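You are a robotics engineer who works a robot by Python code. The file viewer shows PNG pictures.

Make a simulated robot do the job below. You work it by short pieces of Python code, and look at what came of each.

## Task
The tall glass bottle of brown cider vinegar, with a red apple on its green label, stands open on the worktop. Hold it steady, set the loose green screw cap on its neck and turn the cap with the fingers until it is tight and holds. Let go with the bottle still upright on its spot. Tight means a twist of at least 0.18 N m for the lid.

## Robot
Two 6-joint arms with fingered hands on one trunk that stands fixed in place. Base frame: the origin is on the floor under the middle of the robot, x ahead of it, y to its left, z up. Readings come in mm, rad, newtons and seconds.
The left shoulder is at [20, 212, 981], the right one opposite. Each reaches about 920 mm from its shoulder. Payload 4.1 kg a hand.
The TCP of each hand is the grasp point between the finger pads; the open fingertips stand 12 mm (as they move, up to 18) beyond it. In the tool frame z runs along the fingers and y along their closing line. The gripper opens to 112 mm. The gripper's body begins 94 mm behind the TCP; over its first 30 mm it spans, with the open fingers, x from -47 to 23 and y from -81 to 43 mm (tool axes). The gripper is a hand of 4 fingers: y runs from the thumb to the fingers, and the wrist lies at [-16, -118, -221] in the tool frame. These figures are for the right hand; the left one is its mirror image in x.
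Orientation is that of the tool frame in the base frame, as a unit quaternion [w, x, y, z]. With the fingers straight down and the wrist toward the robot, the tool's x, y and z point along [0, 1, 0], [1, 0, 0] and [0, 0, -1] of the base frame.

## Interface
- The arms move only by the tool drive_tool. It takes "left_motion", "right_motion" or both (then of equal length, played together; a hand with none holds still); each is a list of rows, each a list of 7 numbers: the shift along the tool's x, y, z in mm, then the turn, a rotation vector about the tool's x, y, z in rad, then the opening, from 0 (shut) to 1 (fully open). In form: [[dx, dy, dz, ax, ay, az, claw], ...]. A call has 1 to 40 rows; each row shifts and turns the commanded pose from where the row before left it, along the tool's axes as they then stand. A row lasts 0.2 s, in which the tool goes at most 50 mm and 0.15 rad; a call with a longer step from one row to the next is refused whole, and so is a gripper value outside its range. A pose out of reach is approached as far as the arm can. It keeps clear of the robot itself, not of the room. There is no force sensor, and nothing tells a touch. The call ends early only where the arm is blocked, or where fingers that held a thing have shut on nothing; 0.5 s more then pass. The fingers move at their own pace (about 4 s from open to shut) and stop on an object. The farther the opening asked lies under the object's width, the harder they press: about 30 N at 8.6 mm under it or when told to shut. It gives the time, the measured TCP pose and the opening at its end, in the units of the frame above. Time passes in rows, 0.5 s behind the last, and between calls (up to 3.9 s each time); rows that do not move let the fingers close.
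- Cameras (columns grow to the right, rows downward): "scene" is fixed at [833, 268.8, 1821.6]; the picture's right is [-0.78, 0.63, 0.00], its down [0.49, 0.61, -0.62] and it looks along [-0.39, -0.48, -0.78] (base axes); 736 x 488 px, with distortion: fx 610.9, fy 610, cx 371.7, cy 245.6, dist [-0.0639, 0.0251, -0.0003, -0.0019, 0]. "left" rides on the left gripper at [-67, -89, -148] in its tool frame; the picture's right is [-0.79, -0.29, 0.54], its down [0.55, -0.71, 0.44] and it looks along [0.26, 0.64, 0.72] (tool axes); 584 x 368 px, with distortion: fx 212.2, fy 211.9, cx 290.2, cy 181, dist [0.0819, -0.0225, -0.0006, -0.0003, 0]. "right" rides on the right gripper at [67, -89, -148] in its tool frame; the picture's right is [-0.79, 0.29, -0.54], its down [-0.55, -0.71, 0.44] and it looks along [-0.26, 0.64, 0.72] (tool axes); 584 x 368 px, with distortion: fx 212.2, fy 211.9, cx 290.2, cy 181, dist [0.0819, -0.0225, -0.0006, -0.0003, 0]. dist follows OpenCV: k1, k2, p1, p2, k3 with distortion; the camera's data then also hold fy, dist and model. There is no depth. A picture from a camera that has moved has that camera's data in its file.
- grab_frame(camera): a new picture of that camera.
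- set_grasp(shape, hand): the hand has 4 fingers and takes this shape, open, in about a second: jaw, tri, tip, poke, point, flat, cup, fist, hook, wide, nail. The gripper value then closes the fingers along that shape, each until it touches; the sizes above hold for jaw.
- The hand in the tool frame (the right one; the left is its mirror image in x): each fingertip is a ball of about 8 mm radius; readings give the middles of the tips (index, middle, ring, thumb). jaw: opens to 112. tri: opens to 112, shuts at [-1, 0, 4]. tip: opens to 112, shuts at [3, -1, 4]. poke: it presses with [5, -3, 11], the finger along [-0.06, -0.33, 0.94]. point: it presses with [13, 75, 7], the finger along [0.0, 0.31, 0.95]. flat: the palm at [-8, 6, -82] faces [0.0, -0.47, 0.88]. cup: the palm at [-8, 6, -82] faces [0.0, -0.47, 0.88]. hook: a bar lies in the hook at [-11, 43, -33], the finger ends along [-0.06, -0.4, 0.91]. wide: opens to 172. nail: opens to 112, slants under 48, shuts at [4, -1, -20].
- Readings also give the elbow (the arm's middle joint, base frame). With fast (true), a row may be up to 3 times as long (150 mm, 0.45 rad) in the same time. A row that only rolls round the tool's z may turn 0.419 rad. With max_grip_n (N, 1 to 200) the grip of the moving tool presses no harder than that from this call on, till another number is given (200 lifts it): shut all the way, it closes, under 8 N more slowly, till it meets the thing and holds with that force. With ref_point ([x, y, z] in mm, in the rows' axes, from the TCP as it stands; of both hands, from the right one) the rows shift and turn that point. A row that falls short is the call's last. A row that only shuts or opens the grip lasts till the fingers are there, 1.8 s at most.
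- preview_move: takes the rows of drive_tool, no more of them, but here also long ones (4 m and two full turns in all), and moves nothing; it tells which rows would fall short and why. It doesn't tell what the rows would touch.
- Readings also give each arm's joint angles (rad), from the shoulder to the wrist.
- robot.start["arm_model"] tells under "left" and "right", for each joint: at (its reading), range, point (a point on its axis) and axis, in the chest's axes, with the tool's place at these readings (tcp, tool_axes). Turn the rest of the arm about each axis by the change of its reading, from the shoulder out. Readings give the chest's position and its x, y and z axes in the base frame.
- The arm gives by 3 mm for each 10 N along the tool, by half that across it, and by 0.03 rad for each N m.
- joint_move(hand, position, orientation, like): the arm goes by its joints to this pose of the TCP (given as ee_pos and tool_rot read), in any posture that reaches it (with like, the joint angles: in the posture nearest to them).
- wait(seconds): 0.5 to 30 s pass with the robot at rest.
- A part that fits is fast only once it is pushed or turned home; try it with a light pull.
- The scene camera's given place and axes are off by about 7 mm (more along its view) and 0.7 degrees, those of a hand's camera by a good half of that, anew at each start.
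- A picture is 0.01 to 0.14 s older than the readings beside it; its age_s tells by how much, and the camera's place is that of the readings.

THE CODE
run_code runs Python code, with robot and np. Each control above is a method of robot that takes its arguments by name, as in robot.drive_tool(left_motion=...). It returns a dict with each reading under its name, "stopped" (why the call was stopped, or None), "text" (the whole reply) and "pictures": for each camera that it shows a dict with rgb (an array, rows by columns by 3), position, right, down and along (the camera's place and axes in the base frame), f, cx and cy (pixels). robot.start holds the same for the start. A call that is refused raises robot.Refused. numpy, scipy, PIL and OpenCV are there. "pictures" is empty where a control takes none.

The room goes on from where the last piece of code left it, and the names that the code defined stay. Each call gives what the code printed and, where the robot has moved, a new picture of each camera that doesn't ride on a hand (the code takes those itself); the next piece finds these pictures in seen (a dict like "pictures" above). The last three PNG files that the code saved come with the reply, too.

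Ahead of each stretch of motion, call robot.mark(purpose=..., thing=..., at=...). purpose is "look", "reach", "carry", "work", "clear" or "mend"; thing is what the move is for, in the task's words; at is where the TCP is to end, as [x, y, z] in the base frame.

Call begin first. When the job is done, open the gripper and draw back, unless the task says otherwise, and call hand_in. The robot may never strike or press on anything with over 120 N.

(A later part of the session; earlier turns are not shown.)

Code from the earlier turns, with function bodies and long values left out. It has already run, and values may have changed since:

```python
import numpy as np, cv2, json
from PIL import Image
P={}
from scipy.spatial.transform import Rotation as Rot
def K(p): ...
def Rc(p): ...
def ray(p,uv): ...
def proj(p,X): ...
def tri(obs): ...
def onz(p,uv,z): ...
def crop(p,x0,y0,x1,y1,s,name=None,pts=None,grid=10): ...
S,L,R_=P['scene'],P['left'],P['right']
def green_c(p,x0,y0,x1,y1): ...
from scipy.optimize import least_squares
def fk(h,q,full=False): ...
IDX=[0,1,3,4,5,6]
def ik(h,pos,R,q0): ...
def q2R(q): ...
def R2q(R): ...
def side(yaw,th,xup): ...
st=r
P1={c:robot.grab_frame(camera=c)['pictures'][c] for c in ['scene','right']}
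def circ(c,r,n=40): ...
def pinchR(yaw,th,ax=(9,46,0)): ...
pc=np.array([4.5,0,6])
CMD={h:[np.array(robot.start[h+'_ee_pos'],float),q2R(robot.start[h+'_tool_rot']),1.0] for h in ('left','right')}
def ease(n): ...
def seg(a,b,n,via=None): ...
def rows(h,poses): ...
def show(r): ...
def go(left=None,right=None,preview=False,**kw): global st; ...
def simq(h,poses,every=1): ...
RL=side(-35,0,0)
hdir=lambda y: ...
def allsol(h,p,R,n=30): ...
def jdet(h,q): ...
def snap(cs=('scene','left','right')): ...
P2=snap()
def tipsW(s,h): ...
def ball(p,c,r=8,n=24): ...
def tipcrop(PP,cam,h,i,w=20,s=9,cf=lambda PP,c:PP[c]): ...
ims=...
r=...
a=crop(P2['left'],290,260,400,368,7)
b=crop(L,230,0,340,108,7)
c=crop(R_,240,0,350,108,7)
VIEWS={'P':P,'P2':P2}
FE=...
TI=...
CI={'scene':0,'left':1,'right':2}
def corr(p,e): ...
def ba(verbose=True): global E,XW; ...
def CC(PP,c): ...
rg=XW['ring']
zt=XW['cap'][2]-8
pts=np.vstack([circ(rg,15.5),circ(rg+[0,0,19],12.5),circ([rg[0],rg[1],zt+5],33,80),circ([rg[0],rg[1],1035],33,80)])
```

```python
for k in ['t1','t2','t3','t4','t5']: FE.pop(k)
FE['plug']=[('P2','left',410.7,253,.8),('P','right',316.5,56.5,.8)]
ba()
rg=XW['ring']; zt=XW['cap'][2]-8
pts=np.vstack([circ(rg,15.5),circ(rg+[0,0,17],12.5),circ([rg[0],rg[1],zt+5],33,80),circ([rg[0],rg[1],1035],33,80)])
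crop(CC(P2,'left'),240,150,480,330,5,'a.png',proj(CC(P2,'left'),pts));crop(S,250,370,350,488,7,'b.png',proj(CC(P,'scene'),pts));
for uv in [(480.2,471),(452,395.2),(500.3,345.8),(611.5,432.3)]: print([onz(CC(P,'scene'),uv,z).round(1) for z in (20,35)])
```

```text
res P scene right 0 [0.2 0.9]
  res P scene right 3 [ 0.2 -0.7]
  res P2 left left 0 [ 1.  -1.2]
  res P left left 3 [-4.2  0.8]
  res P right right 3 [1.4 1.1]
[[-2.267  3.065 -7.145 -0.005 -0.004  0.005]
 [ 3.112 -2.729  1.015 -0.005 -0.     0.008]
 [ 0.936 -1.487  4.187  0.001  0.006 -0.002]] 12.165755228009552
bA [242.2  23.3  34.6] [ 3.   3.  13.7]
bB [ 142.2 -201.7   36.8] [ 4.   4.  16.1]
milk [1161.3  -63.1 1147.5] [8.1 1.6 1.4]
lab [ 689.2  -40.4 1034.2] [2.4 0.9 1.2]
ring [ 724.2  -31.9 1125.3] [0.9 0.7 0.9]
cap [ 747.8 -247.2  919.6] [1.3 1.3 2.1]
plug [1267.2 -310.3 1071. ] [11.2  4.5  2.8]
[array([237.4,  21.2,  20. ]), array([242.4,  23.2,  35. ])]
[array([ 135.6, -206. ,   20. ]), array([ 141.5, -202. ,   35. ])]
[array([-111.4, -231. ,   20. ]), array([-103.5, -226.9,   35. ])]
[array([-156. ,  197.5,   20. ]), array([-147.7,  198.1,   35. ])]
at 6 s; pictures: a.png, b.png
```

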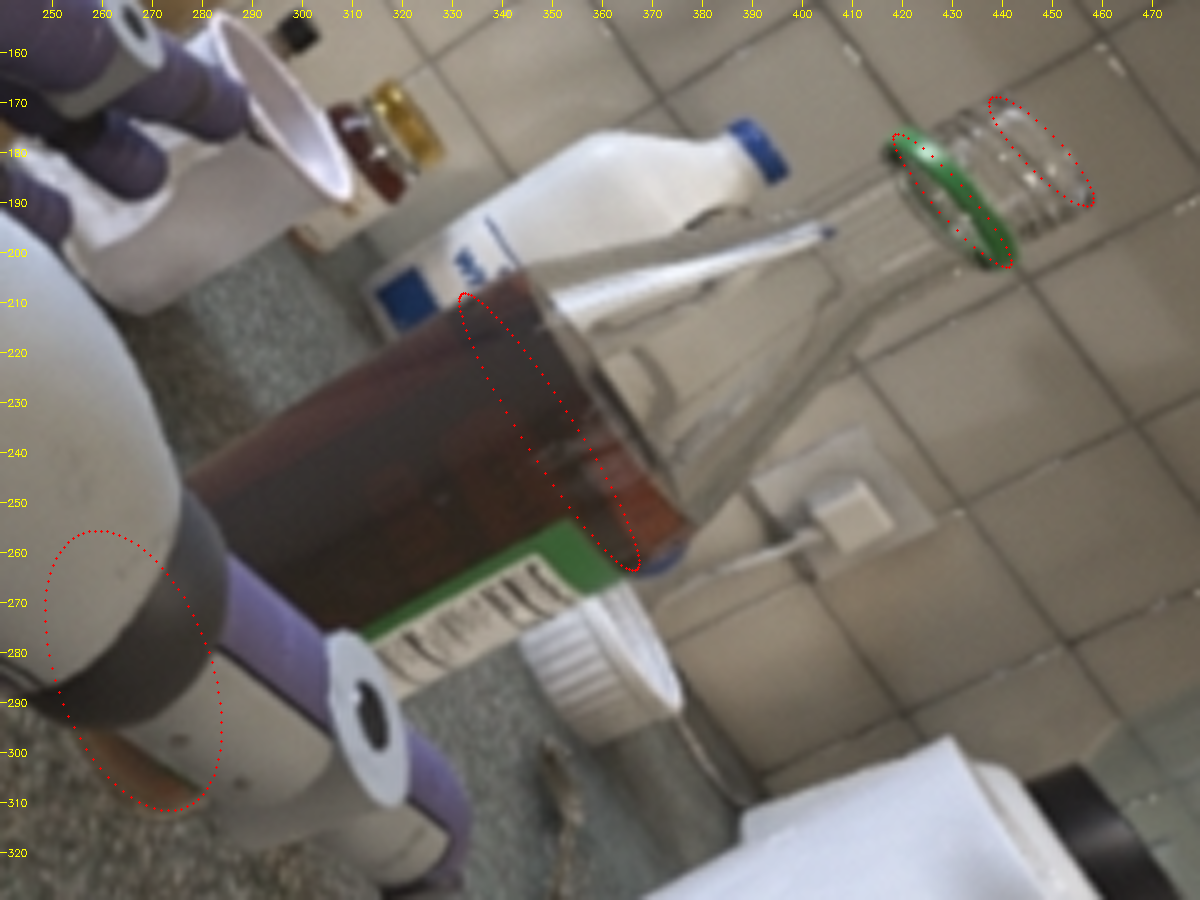

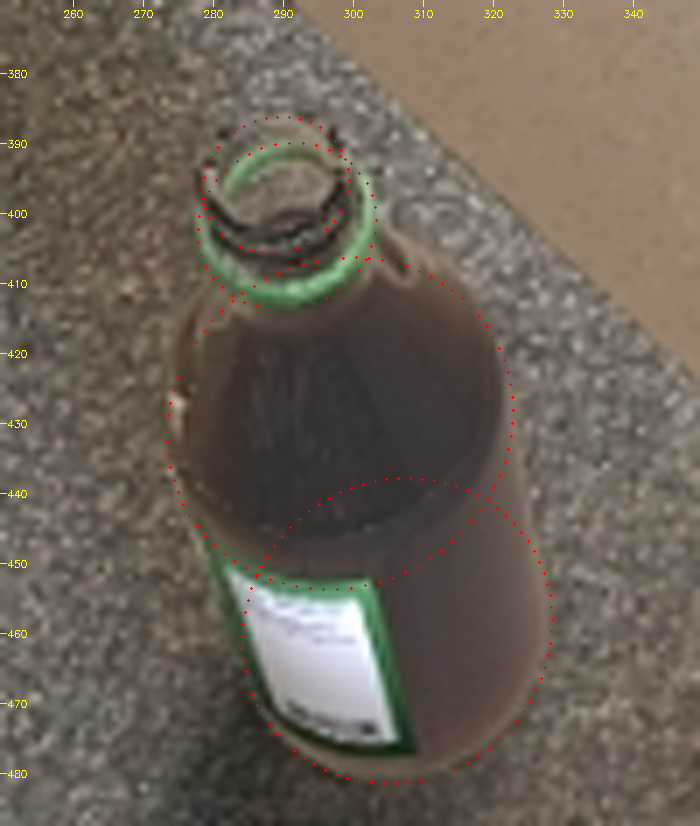

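```python
bot=np.array([724.2,-31.9,1003.])
Lg=[bot+RL[:,2]*2+RL[:,1]*0.3-np.array([0,0.8,0]),RL,0.76]
robot.mark(purpose="reach",thing="bottle of cider vinegar",at=Lg[0].round().tolist())
pl=seg(CMD['left'],Lg,7)
for i,p in enumerate(pl): p[2]=[1,1,0.96,0.91,0.86,0.81,0.76][i]
go(left=pl)
P3=snap()
crop(CC(P3,'left'),200,100,584,368,3,'a.png',proj(CC(P3,'left'),pts),grid=20);crop(CC(P3,'scene'),250,370,400,488,7,'b.png',proj(CC(P,'scene'),np.vstack([pts]+[ball(CC(P,'scene'),t) for t in tipsW(st,'left')[[0,3]]])));
print((bot-st['left_ee_pos'])@q2R(st['left_tool_rot']))
```

```text
t 7.6 stopped None
left pos [ 725.2  -31.1 1003.1] err [-0.8  2.5  0.1] rot err [ 0.003 -0.001 -0.001] w 87.1
    tips [[-11.6, 49.6, 4.6], [11.0, 50.6, 4.1], [32.4, 50.4, 0.2], [-0.2, -50.8, 4.1]] q [-0.518, 1.019, 0.0, 1.513, 0.637, -1.072, 0.873]
right pos [ 334.5 -205.9 1306. ] err [0. 0. 0.] rot err [0. 0. 0.] w 111.9
    tips [[12.6, 62.8, 4.1], [-10.7, -15.3, -34.2], [-27.2, -21.0, -44.7], [0.1, -64.3, 1.9]] q [-0.948, -0.061, 0.0, 1.417, -0.764, 1.663, 0.846]
[ 0.097 -1.23  -0.359]
at 8 s; pictures: scene, a.png, b.png
```

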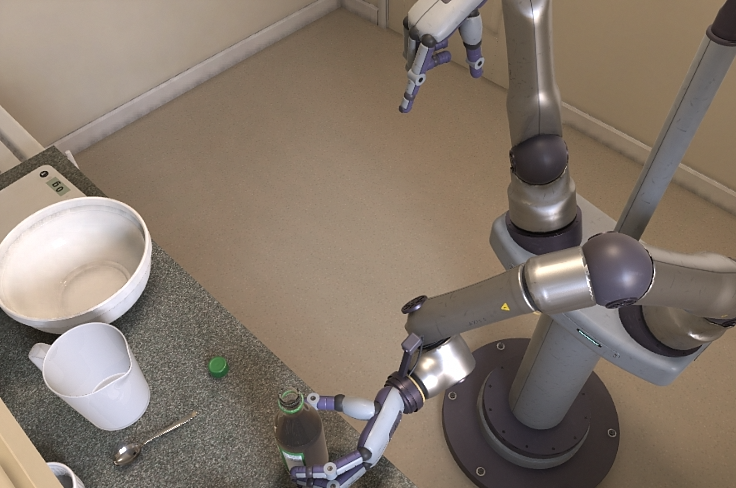

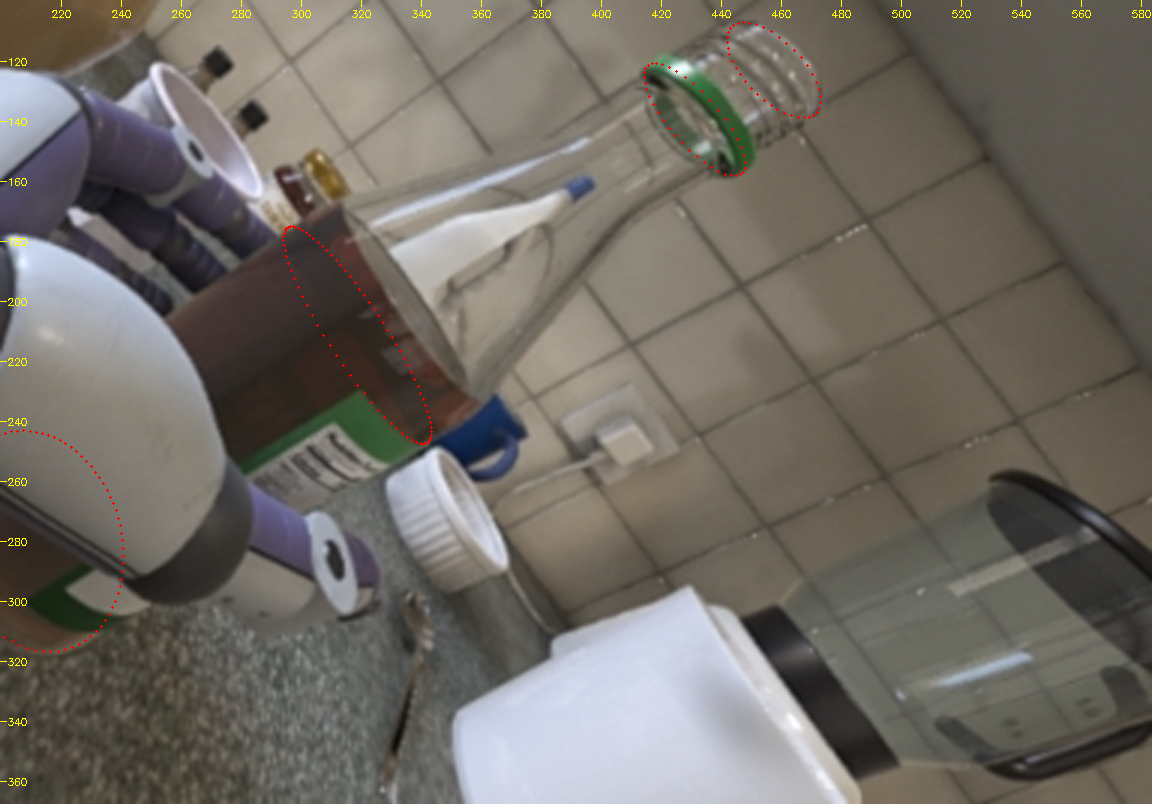

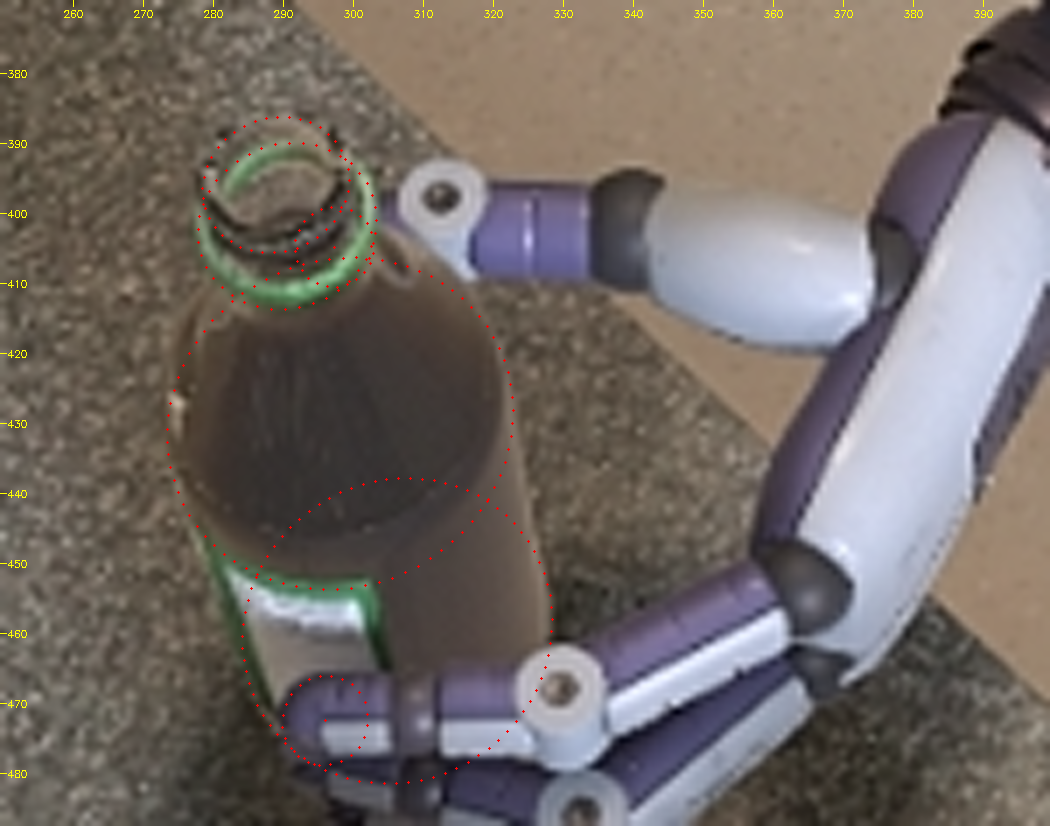

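```python
def hold(h,c,n=1): return [[CMD[h][0],CMD[h][1],c] for _ in range(n)]
go(left=hold('left',0.0,1),max_grip_n=20)
P4=snap()
crop(CC(P4,'left'),200,100,584,368,3,'a.png',proj(CC(P4,'left'),pts),grid=20);crop(CC(P4,'scene'),250,370,400,488,7,'b.png',proj(CC(P,'scene'),pts));
```

```text
t 9.3 stopped None
left pos [ 725.   -31.1 1003. ] err [-1.   2.5  0. ] rot err [ 0.004 -0.001 -0.003] w 56.8
    tips [[-8.7, 35.3, 4.2], [10.9, 36.2, 3.6], [31.1, 36.5, -0.6], [0.2, -38.6, 3.0]] q [-0.518, 1.019, 0.0, 1.515, 0.635, -1.073, 0.873]
right pos [ 334.5 -205.9 1306. ] err [0. 0. 0.] rot err [0. 0. 0.] w 111.9
    tips [[12.6, 62.8, 4.1], [-10.7, -15.3, -34.2], [-27.2, -21.0, -44.7], [0.1, -64.3, 1.9]] q [-0.946, -0.061, 0.0, 1.417, -0.764, 1.663, 0.846]
at 9 s; pictures: scene, a.png, b.png
```

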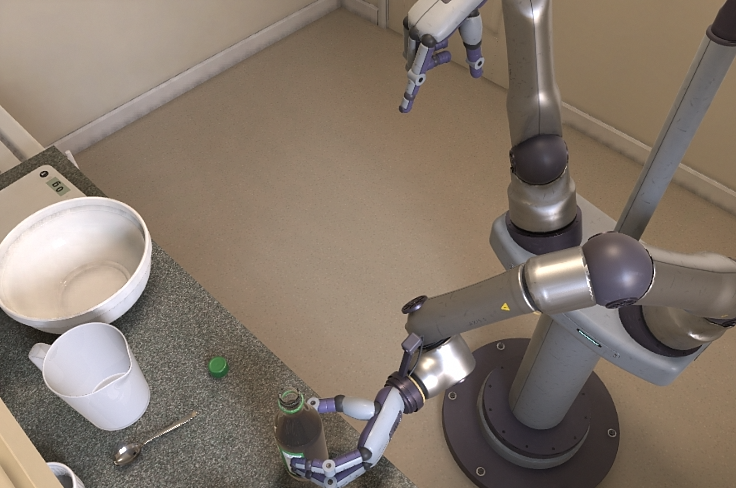

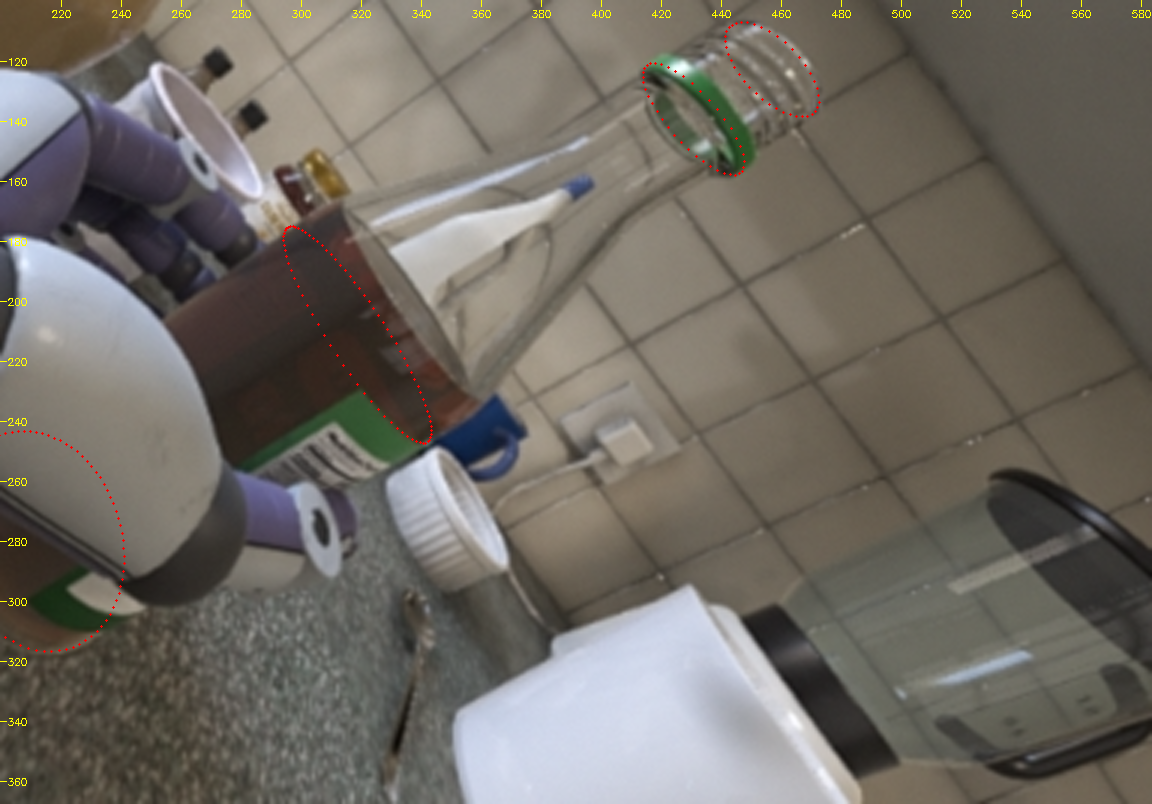

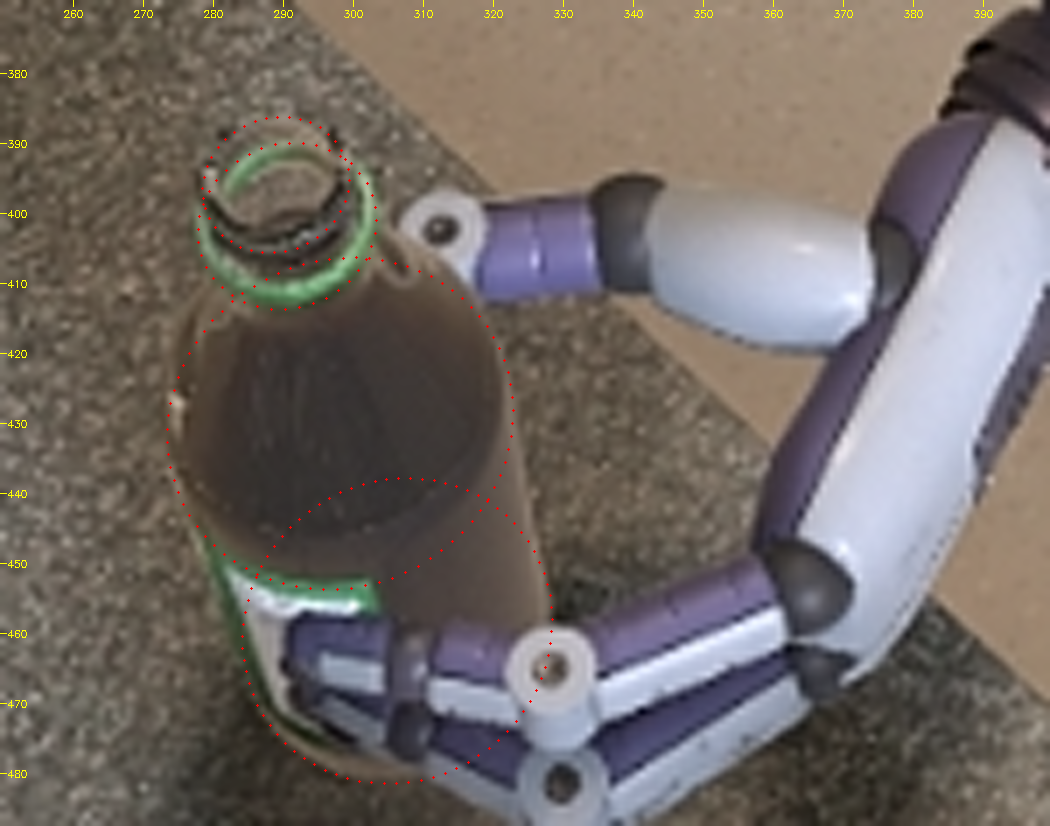

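```python
for z in (1138,1160):
 for th in (41,44):
    print('z',z,'th',th)
    nk=np.array([724.2,-31.9,z])
    q=ik('right',nk,pinchR(-45,th),[-0.56,0.72,0,1.21,-1.09,0.58,-0.14])[0]
    for yaw in [-68,-64,-60,-50,-35,-28,-22,-16,-10,0,8,12,16]:
        Rr=pinchR(yaw,th); qq,e=ik('right',nk-Rr@pc,Rr,q)
        if e<1: print('  ',yaw,qq[IDX].round(2),round(jdet('right',qq),2)); q=qq
cap=np.array([747.8,-247.2,922.])
TH=43;YAW0=-3;RR=pinchR(YAW0,TH)
Rpre=[cap-RR@pc-12*hdir(YAW0)+[0,0,35],RR,0.45]
pr=seg(CMD['right'],Rpre,22,via=[640,-230,1200]); simq('right',pr+[[cap-RR@pc,RR,0]],3)
go(right=pr,preview=True);
```

```text
z 1138 th 41
   -64 [-0.64  1.08  0.68 -1.33  1.13  0.34] 0.56
   -60 [-0.63  0.98  0.87 -1.36  1.04  0.4 ] 0.9
   -50 [-0.59  0.84  1.13 -1.42  0.83  0.44] 1.09
   -35 [-0.52  0.71  1.32 -1.43  0.53  0.34] 0.84
   -28 [-0.49  0.67  1.36 -1.36  0.4   0.21] 0.63
   -22 [-0.48  0.65  1.36 -1.17  0.31 -0.03] 0.44
   -16 [-0.48  0.65  1.28 -0.73  0.29 -0.52] 0.38
   -10 [-0.47  0.67  1.14 -0.25  0.38 -1.04] 0.56
   0 [-0.41  0.71  0.93  0.18  0.61 -1.53] 0.86
   8 [-0.35  0.77  0.75  0.36  0.82 -1.74] 0.94
   12 [-0.33  0.81  0.63  0.41  0.94 -1.8 ] 0.88
   16 [-0.3   0.87  0.48  0.46  1.07 -1.84] 0.7
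z 1138 th 44
   -64 [-0.64  1.12  0.53 -1.24  1.16  0.24] 0.23
   -60 [-0.63  1.    0.8  -1.28  1.05  0.34] 0.76
   -50 [-0.59  0.85  1.07 -1.32  0.84  0.36] 1.01
   -35 [-0.53  0.72  1.25 -1.26  0.55  0.2 ] 0.8
   -28 [-0.51  0.69  1.27 -1.12  0.44  0.  ] 0.63
   -22 [-0.5   0.68  1.24 -0.87  0.39 -0.29] 0.52
   -16 [-0.49  0.68  1.15 -0.51  0.41 -0.7 ] 0.55
   -10 [-0.47  0.7   1.04 -0.18  0.5  -1.07] 0.68
   0 [-0.41  0.75  0.83  0.16  0.71 -1.48] 0.87
   8 [-0.36  0.82  0.62  0.31  0.92 -1.66] 0.82
   12 [-0.33  0.88  0.47  0.37  1.06 -1.71] 0.65
   16 [-0.31  1.02  0.14  0.4   1.29 -1.71] 0.0
z 1160 th 41
   -60 [-0.65  1.04  0.68 -1.29  1.09  0.25] 0.54
   -50 [-0.61  0.85  1.02 -1.34  0.86  0.32] 0.98
   -35 [-0.55  0.72  1.23 -1.3   0.57  0.2 ] 0.82
   -28 [-0.52  0.68  1.26 -1.18  0.45  0.03] 0.64
   -22 [-0.51  0.66  1.25 -0.95  0.38 -0.25] 0.51
   -16 [-0.5   0.66  1.17 -0.59  0.39 -0.66] 0.51
   -10 [-0.48  0.68  1.04 -0.23  0.47 -1.06] 0.64
   0 [-0.42  0.72  0.83  0.15  0.68 -1.49] 0.84
   8 [-0.37  0.79  0.63  0.32  0.9  -1.68] 0.81
   12 [-0.34  0.85  0.48  0.37  1.04 -1.73] 0.64
   16 [-0.32  1.    0.14  0.41  1.27 -1.72] 0.0
z 1160 th 44
   -60 [-0.65  1.13  0.43 -1.17  1.15  0.1 ] 0.0
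   -50 [-0.61  0.87  0.94 -1.23  0.88  0.24] 0.88
   -35 [-0.56  0.74  1.14 -1.13  0.6   0.06] 0.78
   -28 [-0.54  0.71  1.16 -0.97  0.51 -0.15] 0.66
   -22 [-0.52  0.69  1.12 -0.73  0.48 -0.43] 0.6
   -16 [-0.5   0.7   1.04 -0.44  0.5  -0.77] 0.63
   -10 [-0.48  0.71  0.93 -0.18  0.58 -1.08] 0.72
   0 [-0.42  0.77  0.71  0.13  0.8  -1.44] 0.79
   8 [-0.37  0.87  0.45  0.28  1.04 -1.6 ] 0.55
right 0 [ 345. -207. 1302.] [-0.91 -0.06  1.43 -0.76  1.62  0.81] 0.0
right 3 [ 402. -211. 1280.] [-0.76 -0.03  1.49 -0.75  1.37  0.62] 0.0
right 6 [ 481. -218. 1241.] [-0.56  0.04  1.56 -0.72  1.01  0.36] 0.0
right 9 [ 562. -226. 1188.] [-0.37  0.15  1.6  -0.63  0.64 -0.01] 0.0
right 12 [ 633. -233. 1124.] [-0.22  0.31  1.53 -0.26  0.39 -0.67] 0.0
right 15 [ 686. -240. 1057.] [-0.08  0.49  1.33  0.37  0.43 -1.57] 0.0
right 18 [ 719. -245. 1000.] [ 0.03  0.65  1.17  0.68  0.56 -2.11] 0.0
right 21 [ 734. -247.  964.] [ 0.09  0.74  1.09  0.77  0.65 -2.33] 0.0
right 22 [ 746. -248.  929.] [ 0.11  0.82  1.05  0.82  0.64 -2.4 ] 0.0
right_motion max step 32.8 0.101
every row is in reach
right fingertips at the last pose, as now bent (base frame): [[741.0, -182.0, 962.0], [714.0, -262.0, 993.0], [715.0, -271.0, 1011.0], [724.0, -309.0, 954.0]]
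at 9 s; pictures: scene
```

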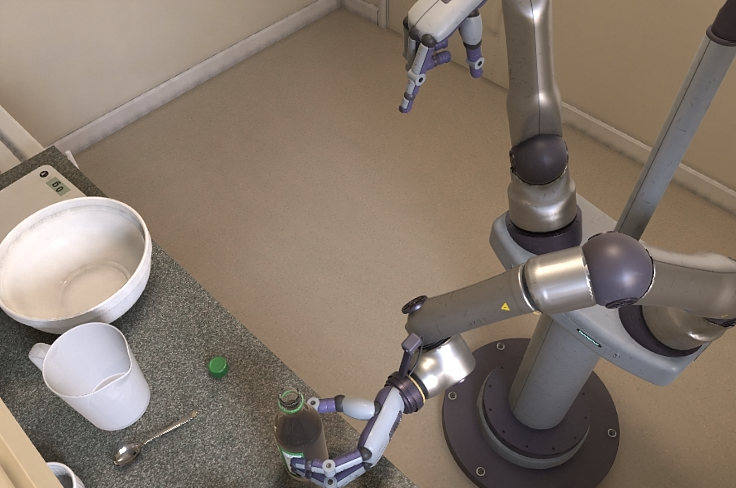

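```python
pc=np.array([4,-0.5,3.5]); TH=42
def pinchR(yaw,th,ax=(7.7,44,0.8)):
    a=np.array(ax,float);a/=np.linalg.norm(a); z=np.array([0,0,1.]);z-=a*(z@a);z/=np.linalg.norm(z)
    return side(yaw,th,0)@np.array([np.cross(a,z),a,z])
RR=pinchR(YAW0,TH)
Rpre=[cap-RR@pc-10*hdir(YAW0)+[0,0,32],RR,0.42]
pr=seg(CMD['right'],Rpre,22,via=[640,-230,1200])
robot.mark(purpose="reach",thing="green screw cap",at=(cap-RR@pc).round().tolist())
go(right=pr)
P5=snap()
cp=XW['cap']; cpts=np.vstack([circ(cp+[0,0,8],15),circ(cp-[0,0,8],15)])
def tb(PP,c,h='right'): return np.vstack([ball(CC(PP,c),t) for t in tipsW(PP['st'],h)[[0,3]]])
def around(PP,c,X,w,s,pts=None,name=None,hh=None):
    p=CC(PP,c); uv=proj(p,X)[0]; H,W=p['rgb'].shape[:2]; hh=hh or w
    x0=int(np.clip(uv[0]-w,0,W-2*w));y0=int(np.clip(uv[1]-hh,0,H-2*hh))
    return crop(p,x0,y0,x0+2*w,y0+2*hh,s,name,None if pts is None else proj(p,pts))
around(P5,'right',cp+[0,0,20],70,7,np.vstack([cpts,tb(P5,'right')]),'a.png');around(P5,'scene',cp+[0,0,20],50,9,np.vstack([cpts,tb(P5,'scene')]),'b.png');
crop(P5['right'],0,0,584,368,2,'c.png',grid=50);
```

```text
t 14.1 stopped None
left pos [ 724.9  -31.2 1003.1] err [-1.1  2.4  0.1] rot err [ 0.002 -0.002 -0.001] w 55.9
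    tips [[-8.7, 35.3, 4.2], [10.9, 36.2, 3.6], [32.0, 35.1, 0.6], [0.2, -38.6, 3.0]] q [-0.518, 1.019, 0.0, 1.515, 0.635, -1.073, 0.873]
right pos [ 738.3 -245.9  957.6] err [ 0.4  1.  -1.7] rot err [ 0.003  0.001 -0.   ] w 47.5
    tips [[8.7, 30.1, 3.6], [-11.5, -16.4, -34.7], [-27.2, -21.0, -44.7], [-0.5, -31.4, 2.6]] q [0.099, 0.763, 0.0, 1.065, 0.801, 0.675, -2.381]
at 14 s; pictures: scene, a.png, b.png, c.png
```

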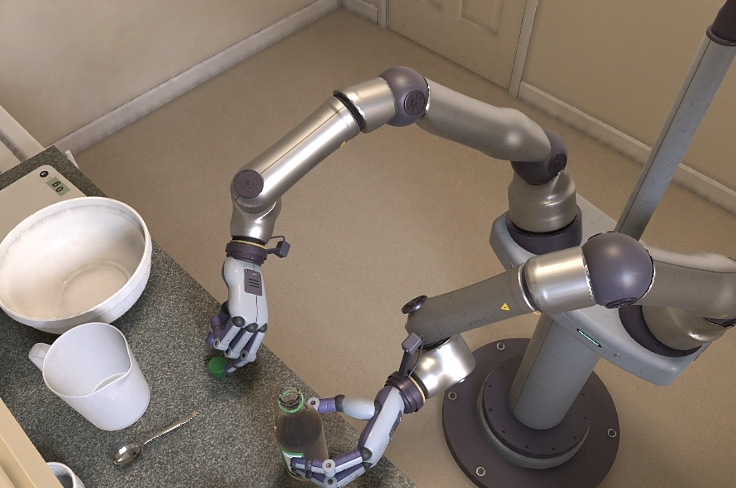

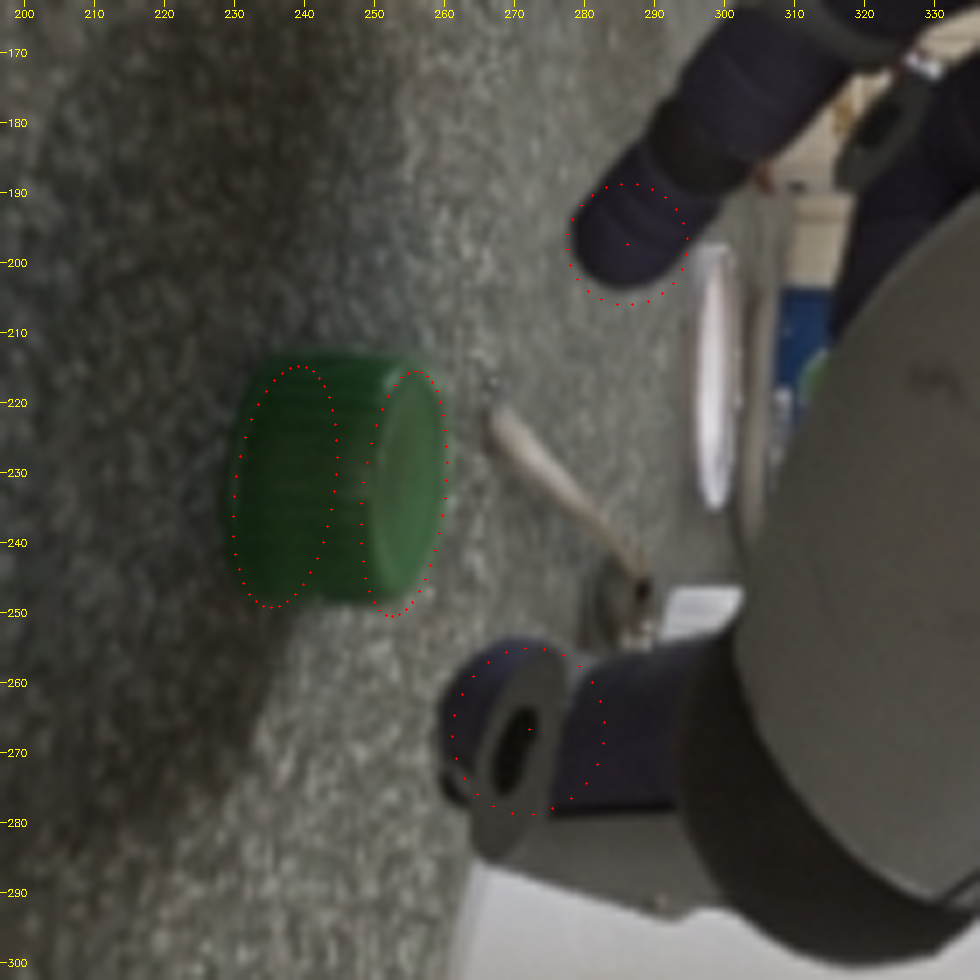

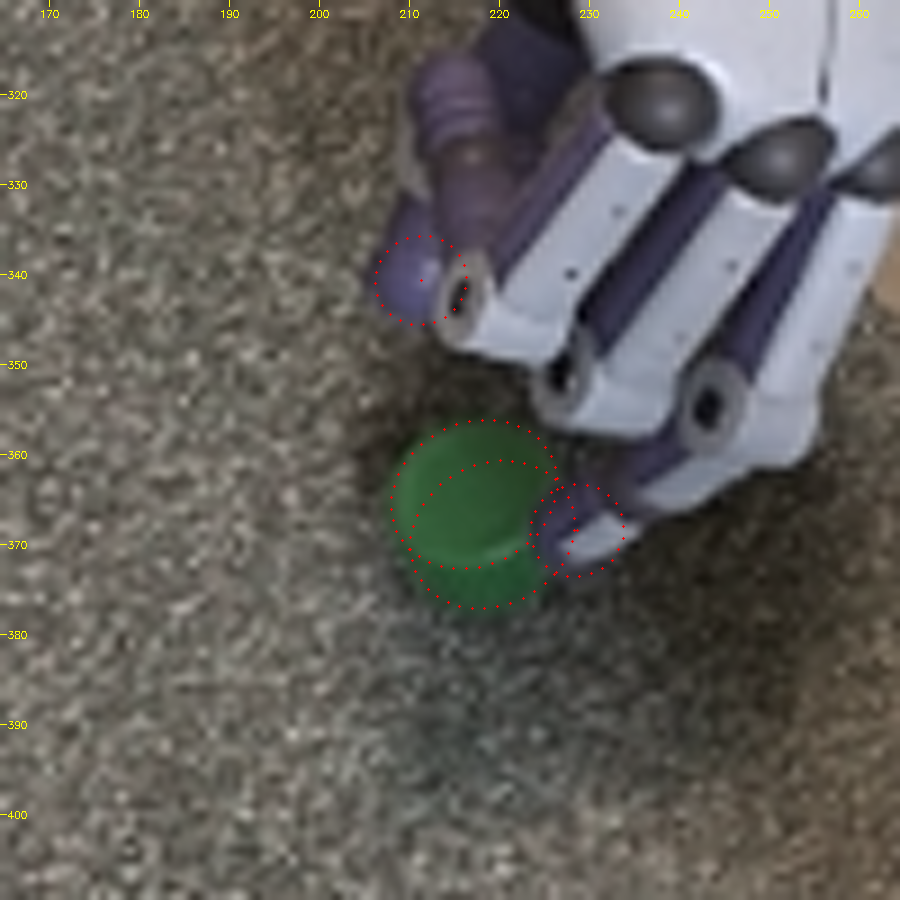

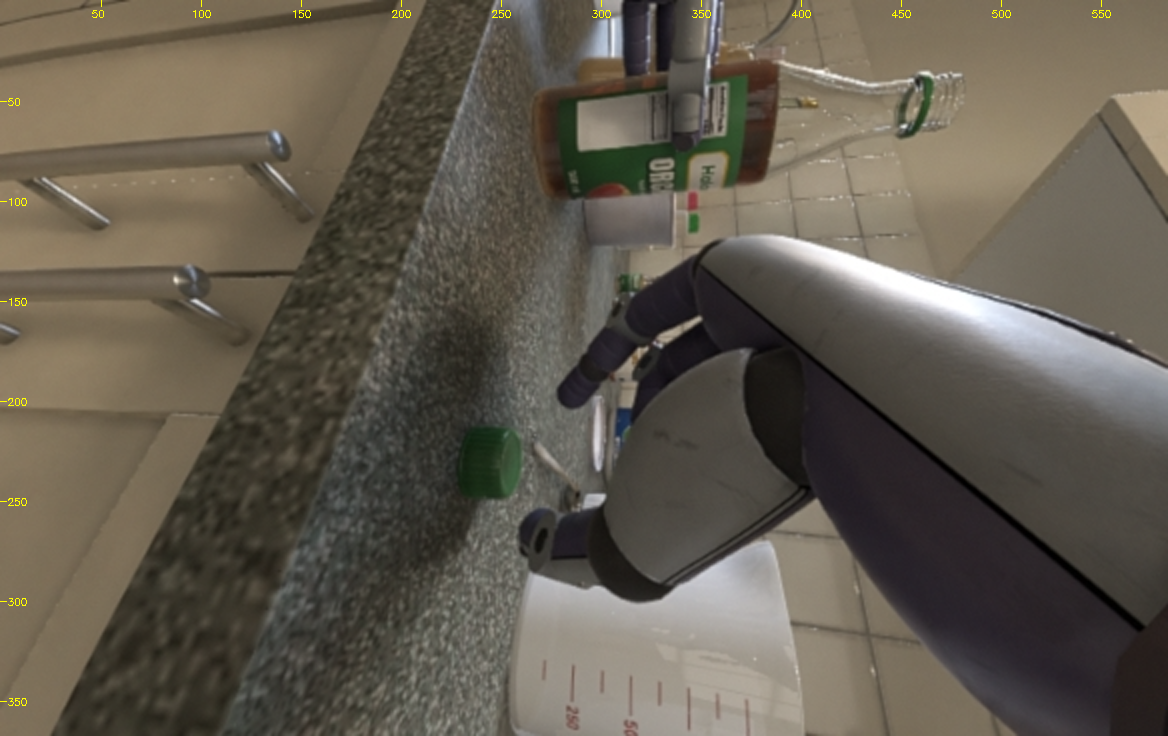

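```python
VIEWS.update(P3=P3,P4=P4,P5=P5)
FE['cap'].append(('P5','right',244.6,231.0,.5))
FE['ring'].append(('P4','left',431.8,139.2,.7))
TI+=[('P5','right','right',0,286.6,195.2,.8),('P5','right','right',3,271,266.2,1.2),('P5','scene','right',0,229,368.5,.6),('P5','scene','right',3,210.8,340.6,.6),('P3','scene','left',0,296.2,472.3,.8)]
ba()
t=tipsW(st,'right'); print(t[[0,3]],t[[0,3]].mean(0), fk('right',st['right_joint angles'])[0])
cp=XW['cap']; tgt=cp+[0,0,3]
d=tgt-t[[0,3]].mean(0); print(d)
assert np.linalg.norm(d-[10,0,-31])<5
go(right=seg(CMD['right'],[CMD['right'][0]+d,RR,0.38],5))
P6=snap(); cpts=np.vstack([circ(cp+[0,0,8],15),circ(cp-[0,0,8],15)])
around(P6,'right',cp+[0,0,5],60,8,np.vstack([cpts,tb(P6,'right')]),'a.png');around(P6,'scene',cp+[0,0,5],40,10,np.vstack([cpts,tb(P6,'scene')]),'b.png');
t=tipsW(st,'right'); print(t[[0,3]],t[[0,3]].mean(0))
```

```text
res ring P2 left [ 0.7 -0.1]
  res ring P4 left [-1.2 -0.1]
  res P scene right 0 [0.1 0.8]
  res P scene right 3 [ 0.2 -0.8]
  res P2 left left 0 [ 1.2 -1.3]
  res P left left 3 [-3.3  1.4]
  res P right right 0 [-0.5 -1.4]
  res P right right 1 [-0.3 -0.8]
  res P right right 3 [ 1.1 -0.1]
  res P5 right right 0 [-0.7  1.3]
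  res P5 right right 3 [ 0.8 -0.6]
[[-2.789  2.833 -6.949 -0.005 -0.004  0.005]
 [ 2.481 -2.668  1.936 -0.005  0.002  0.009]
 [ 1.24  -0.683  4.389  0.001  0.005 -0.003]] 18.037902612241005
bA [240.8  23.5  31.4] [ 2.3  2.5 11.2]
bB [ 140.4 -202.    33. ] [ 3.1  3.4 13. ]
milk [1157.3  -63.1 1147.1] [7.2 1.5 1.2]
lab [ 688.9  -40.  1033.8] [2.3 0.9 1.1]
ring [ 724.   -32.1 1125. ] [0.7 0.5 0.8]
cap [ 747.4 -247.3  918.5] [0.8 0.6 0.7]
plug [1263.8 -309.4 1071. ] [10.5  4.4  2.7]
[[ 739.941 -214.721  953.146]
 [ 735.717 -276.754  951.74 ]] [ 737.829 -245.737  952.443] [ 737.541 -245.881  957.902]
[  9.567  -1.596 -30.91 ]
t 15.5 stopped None
left pos [ 724.9  -31.2 1003.1] err [-1.1  2.4  0.1] rot err [ 0.001 -0.002 -0.002] w 55.9
    tips [[-8.7, 35.3, 4.2], [10.9, 36.2, 3.6], [32.0, 35.1, 0.6], [0.2, -38.6, 3.0]] q [-0.518, 1.019, 0.0, 1.515, 0.635, -1.073, 0.873]
right pos [ 748.4 -246.   926.3] err [ 0.9  2.5 -2.1] rot err [ 0.004  0.001 -0.002] w 43.5
    tips [[9.2, 28.0, 4.0], [-11.5, -16.4, -34.7], [-27.2, -21.0, -44.7], [-0.5, -30.1, 2.8]] q [0.122, 0.829, 0.0, 1.028, 0.84, 0.672, -2.438]
[[ 749.741 -216.775  920.938]
 [ 746.112 -275.578  920.468]] [ 747.927 -246.177  920.703]
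at 15 s; pictures: scene, a.png, b.png
```

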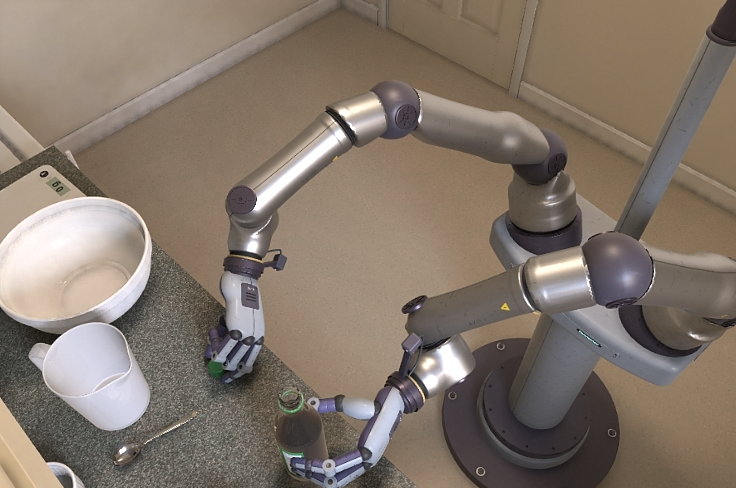

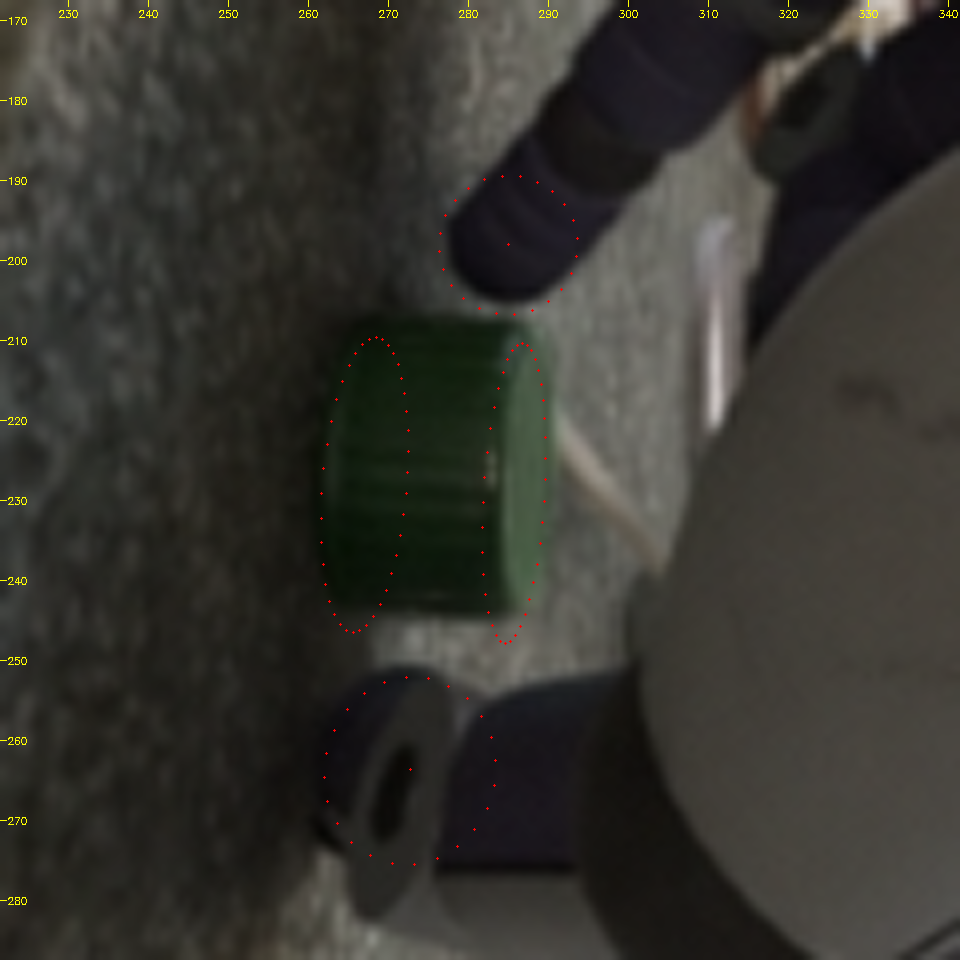

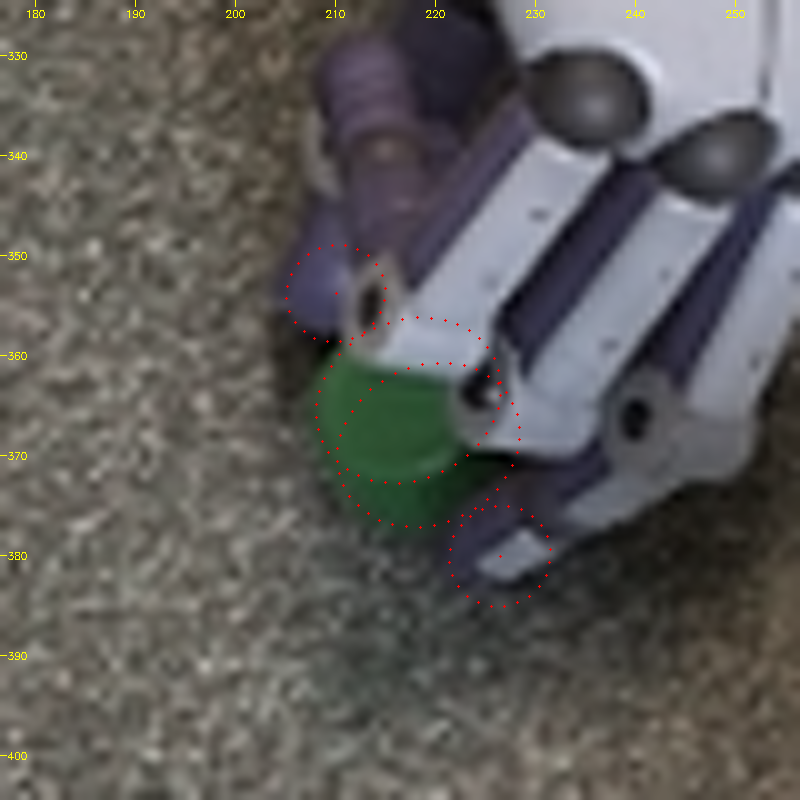

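```python
go(right=hold('right',0.0,1),max_grip_n=12)
P7=snap()
def br(PP,g=0.6):
    Q=dict(PP)
    for c in ('scene','left','right'):
        if c in PP: Q[c]=dict(PP[c]); Q[c]['rgb']=(255*(PP[c]['rgb']/255.)**g).astype(np.uint8)
    return Q
around(br(P7),'right',cp+[0,0,5],60,8,np.vstack([cpts,tb(P7,'right')]),'a.png');around(P7,'scene',cp+[0,0,5],40,10,np.vstack([cpts,tb(P7,'scene')]),'b.png');
t=tipsW(st,'right'); print(t[[0,3]],t[[0,3]].mean(0))
```

```text
t 17.0 stopped None
left pos [ 724.9  -31.2 1003.1] err [-1.1  2.4  0.1] rot err [ 0.001 -0.002 -0.002] w 55.9
    tips [[-8.7, 35.3, 4.2], [10.9, 36.2, 3.6], [32.0, 35.1, 0.6], [0.2, -38.6, 3.0]] q [-0.518, 1.019, 0.0, 1.515, 0.635, -1.073, 0.873]
right pos [ 748.4 -245.9  926.1] err [ 0.9  2.6 -2.3] rot err [ 0.003  0.001 -0.   ] w 29.1
    tips [[7.4, 20.3, 4.0], [-10.7, -19.0, -43.2], [-27.1, -23.9, -53.7], [-1.1, -21.5, 2.5]] q [0.122, 0.829, 0.0, 1.028, 0.841, 0.67, -2.438]
[[ 749.675 -224.582  920.927]
 [ 747.66  -267.198  922.158]] [ 748.668 -245.89   921.542]
at 17 s; pictures: scene, a.png, b.png
```

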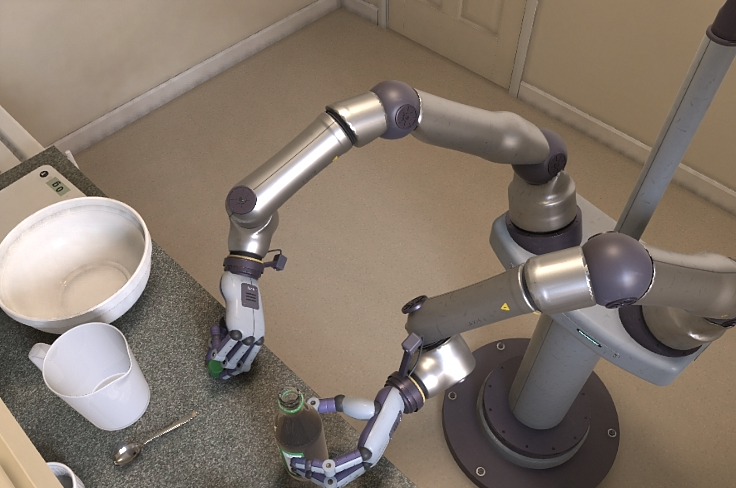

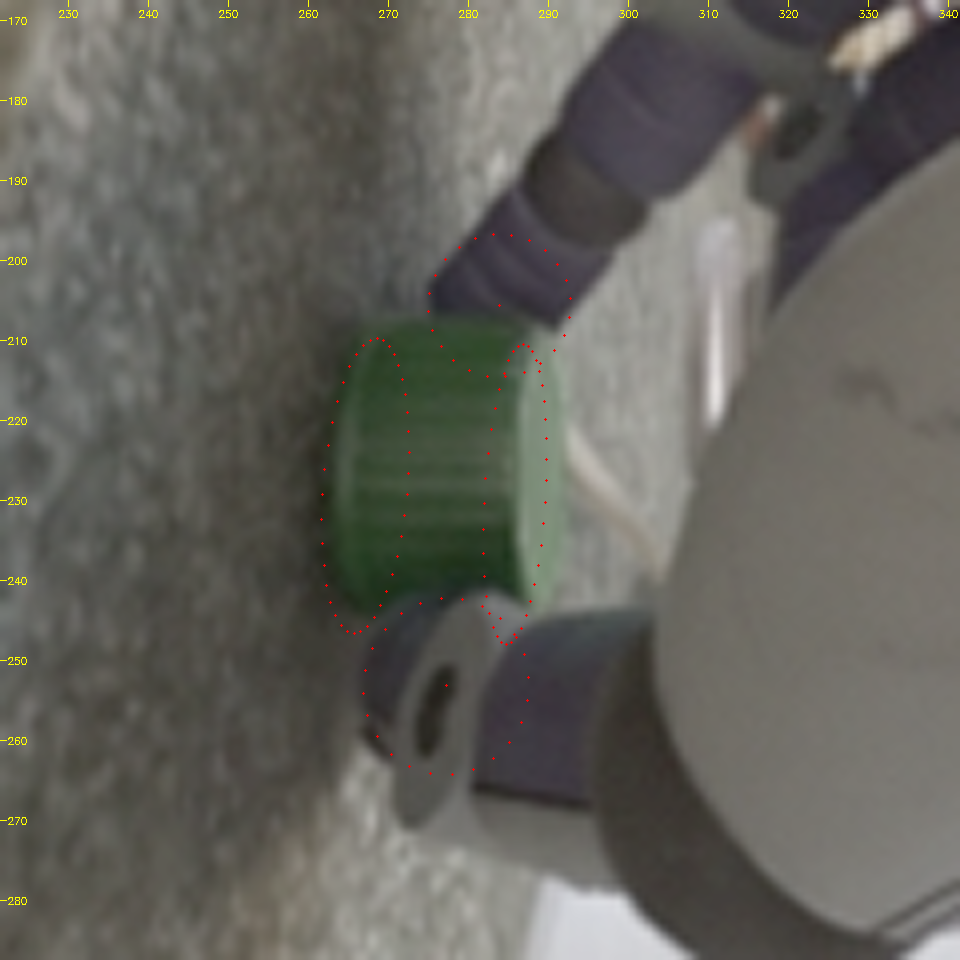

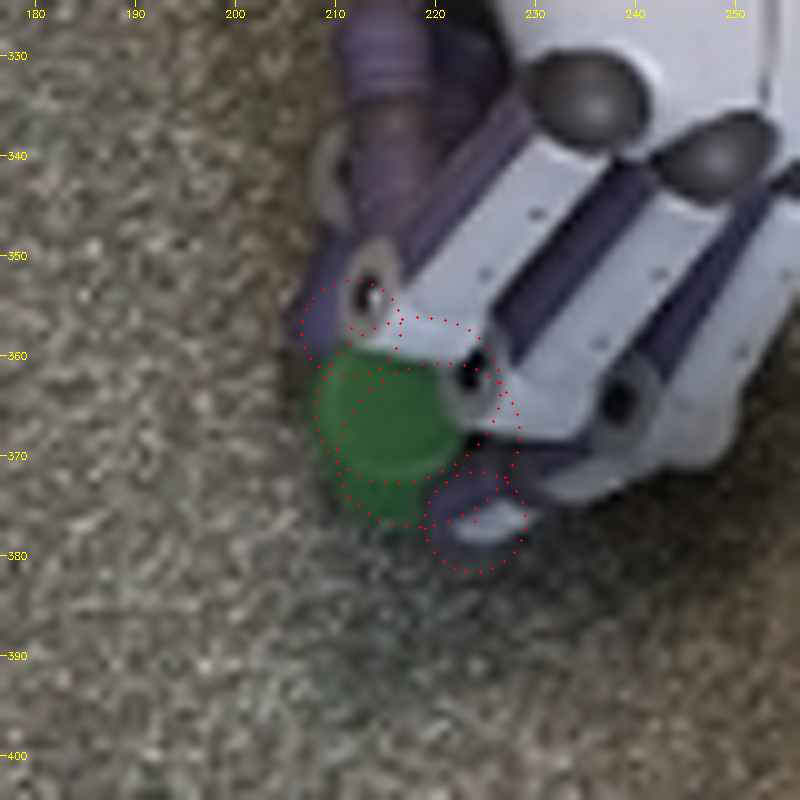

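```python
pc=np.array([3.2,-0.6,3.2])
OFF=np.array([0.7,1.8,-2.0])   # measured minus commanded
def bez(a,b,c1,c2,n):
    out=seg(a,b,n)
    for o,u in zip(out,ease(n)): o[0]=a[0]*(1-u)**3+3*u*(1-u)**2*np.array(c1)+3*u*u*(1-u)*np.array(c2)+b[0]*u**3
    return out
ring=XW['ring']; Y=6; Rn=pinchR(Y,TH)
above=[np.array([ring[0],ring[1],1163])-Rn@pc-OFF,Rn,0.0]
pr=bez(CMD['right'],above,[742,-250,1150],[712,-190,1205],18)
for p in pr: print((p[0]+OFF+p[1]@pc).round())
simq('right',pr,2); go(right=pr,preview=True);
```

```text
[ 748. -247.  937.]
[ 747. -246.  958.]
[ 746. -245.  984.]
[ 744. -243. 1013.]
[ 742. -239. 1043.]
[ 739. -233. 1071.]
[ 736. -224. 1097.]
[ 733. -213. 1120.]
[ 730. -198. 1139.]
[ 727. -182. 1153.]
[ 725. -163. 1163.]
[ 723. -142. 1170.]
[ 722. -120. 1173.]
[ 722.  -98. 1173.]
[ 722.  -77. 1171.]
[ 723.  -58. 1168.]
[ 723.  -43. 1165.]
[ 724.  -32. 1163.]
right 0 [ 747. -249.  943.] [ 0.11  0.81  1.02  0.81  0.69 -2.4 ] 0.0
right 2 [ 745. -247.  991.] [ 0.08  0.76  0.96  0.71  0.75 -2.26] 0.0
right 4 [ 741. -241. 1049.] [ 0.03  0.73  0.86  0.6   0.84 -2.11] 0.0
right 6 [ 735. -226. 1104.] [-0.03  0.71  0.74  0.51  0.95 -1.96] 0.0
right 8 [ 729. -200. 1145.] [-0.1   0.72  0.62  0.44  1.03 -1.85] 0.0
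right 10 [ 724. -165. 1170.] [-0.17  0.73  0.56  0.39  1.06 -1.77] 0.0
right 12 [ 721. -122. 1179.] [-0.24  0.75  0.56  0.35  1.04 -1.72] 0.0
right 14 [ 721.  -79. 1177.] [-0.31  0.77  0.57  0.32  0.99 -1.68] 0.0
right 16 [ 722.  -45. 1172.] [-0.36  0.8   0.58  0.3   0.95 -1.65] 0.0
right 17 [ 723.  -34. 1170.] [-0.37  0.81  0.57  0.29  0.94 -1.64] 0.0
right_motion max step 29.8 0.012
every row is in reach
right fingertips at the last pose, as now bent (base frame): [[720.0, -12.0, 1164.0], [699.0, -57.0, 1204.0], [701.0, -65.0, 1222.0], [726.0, -54.0, 1166.0]]
at 17 s; pictures: scene
```

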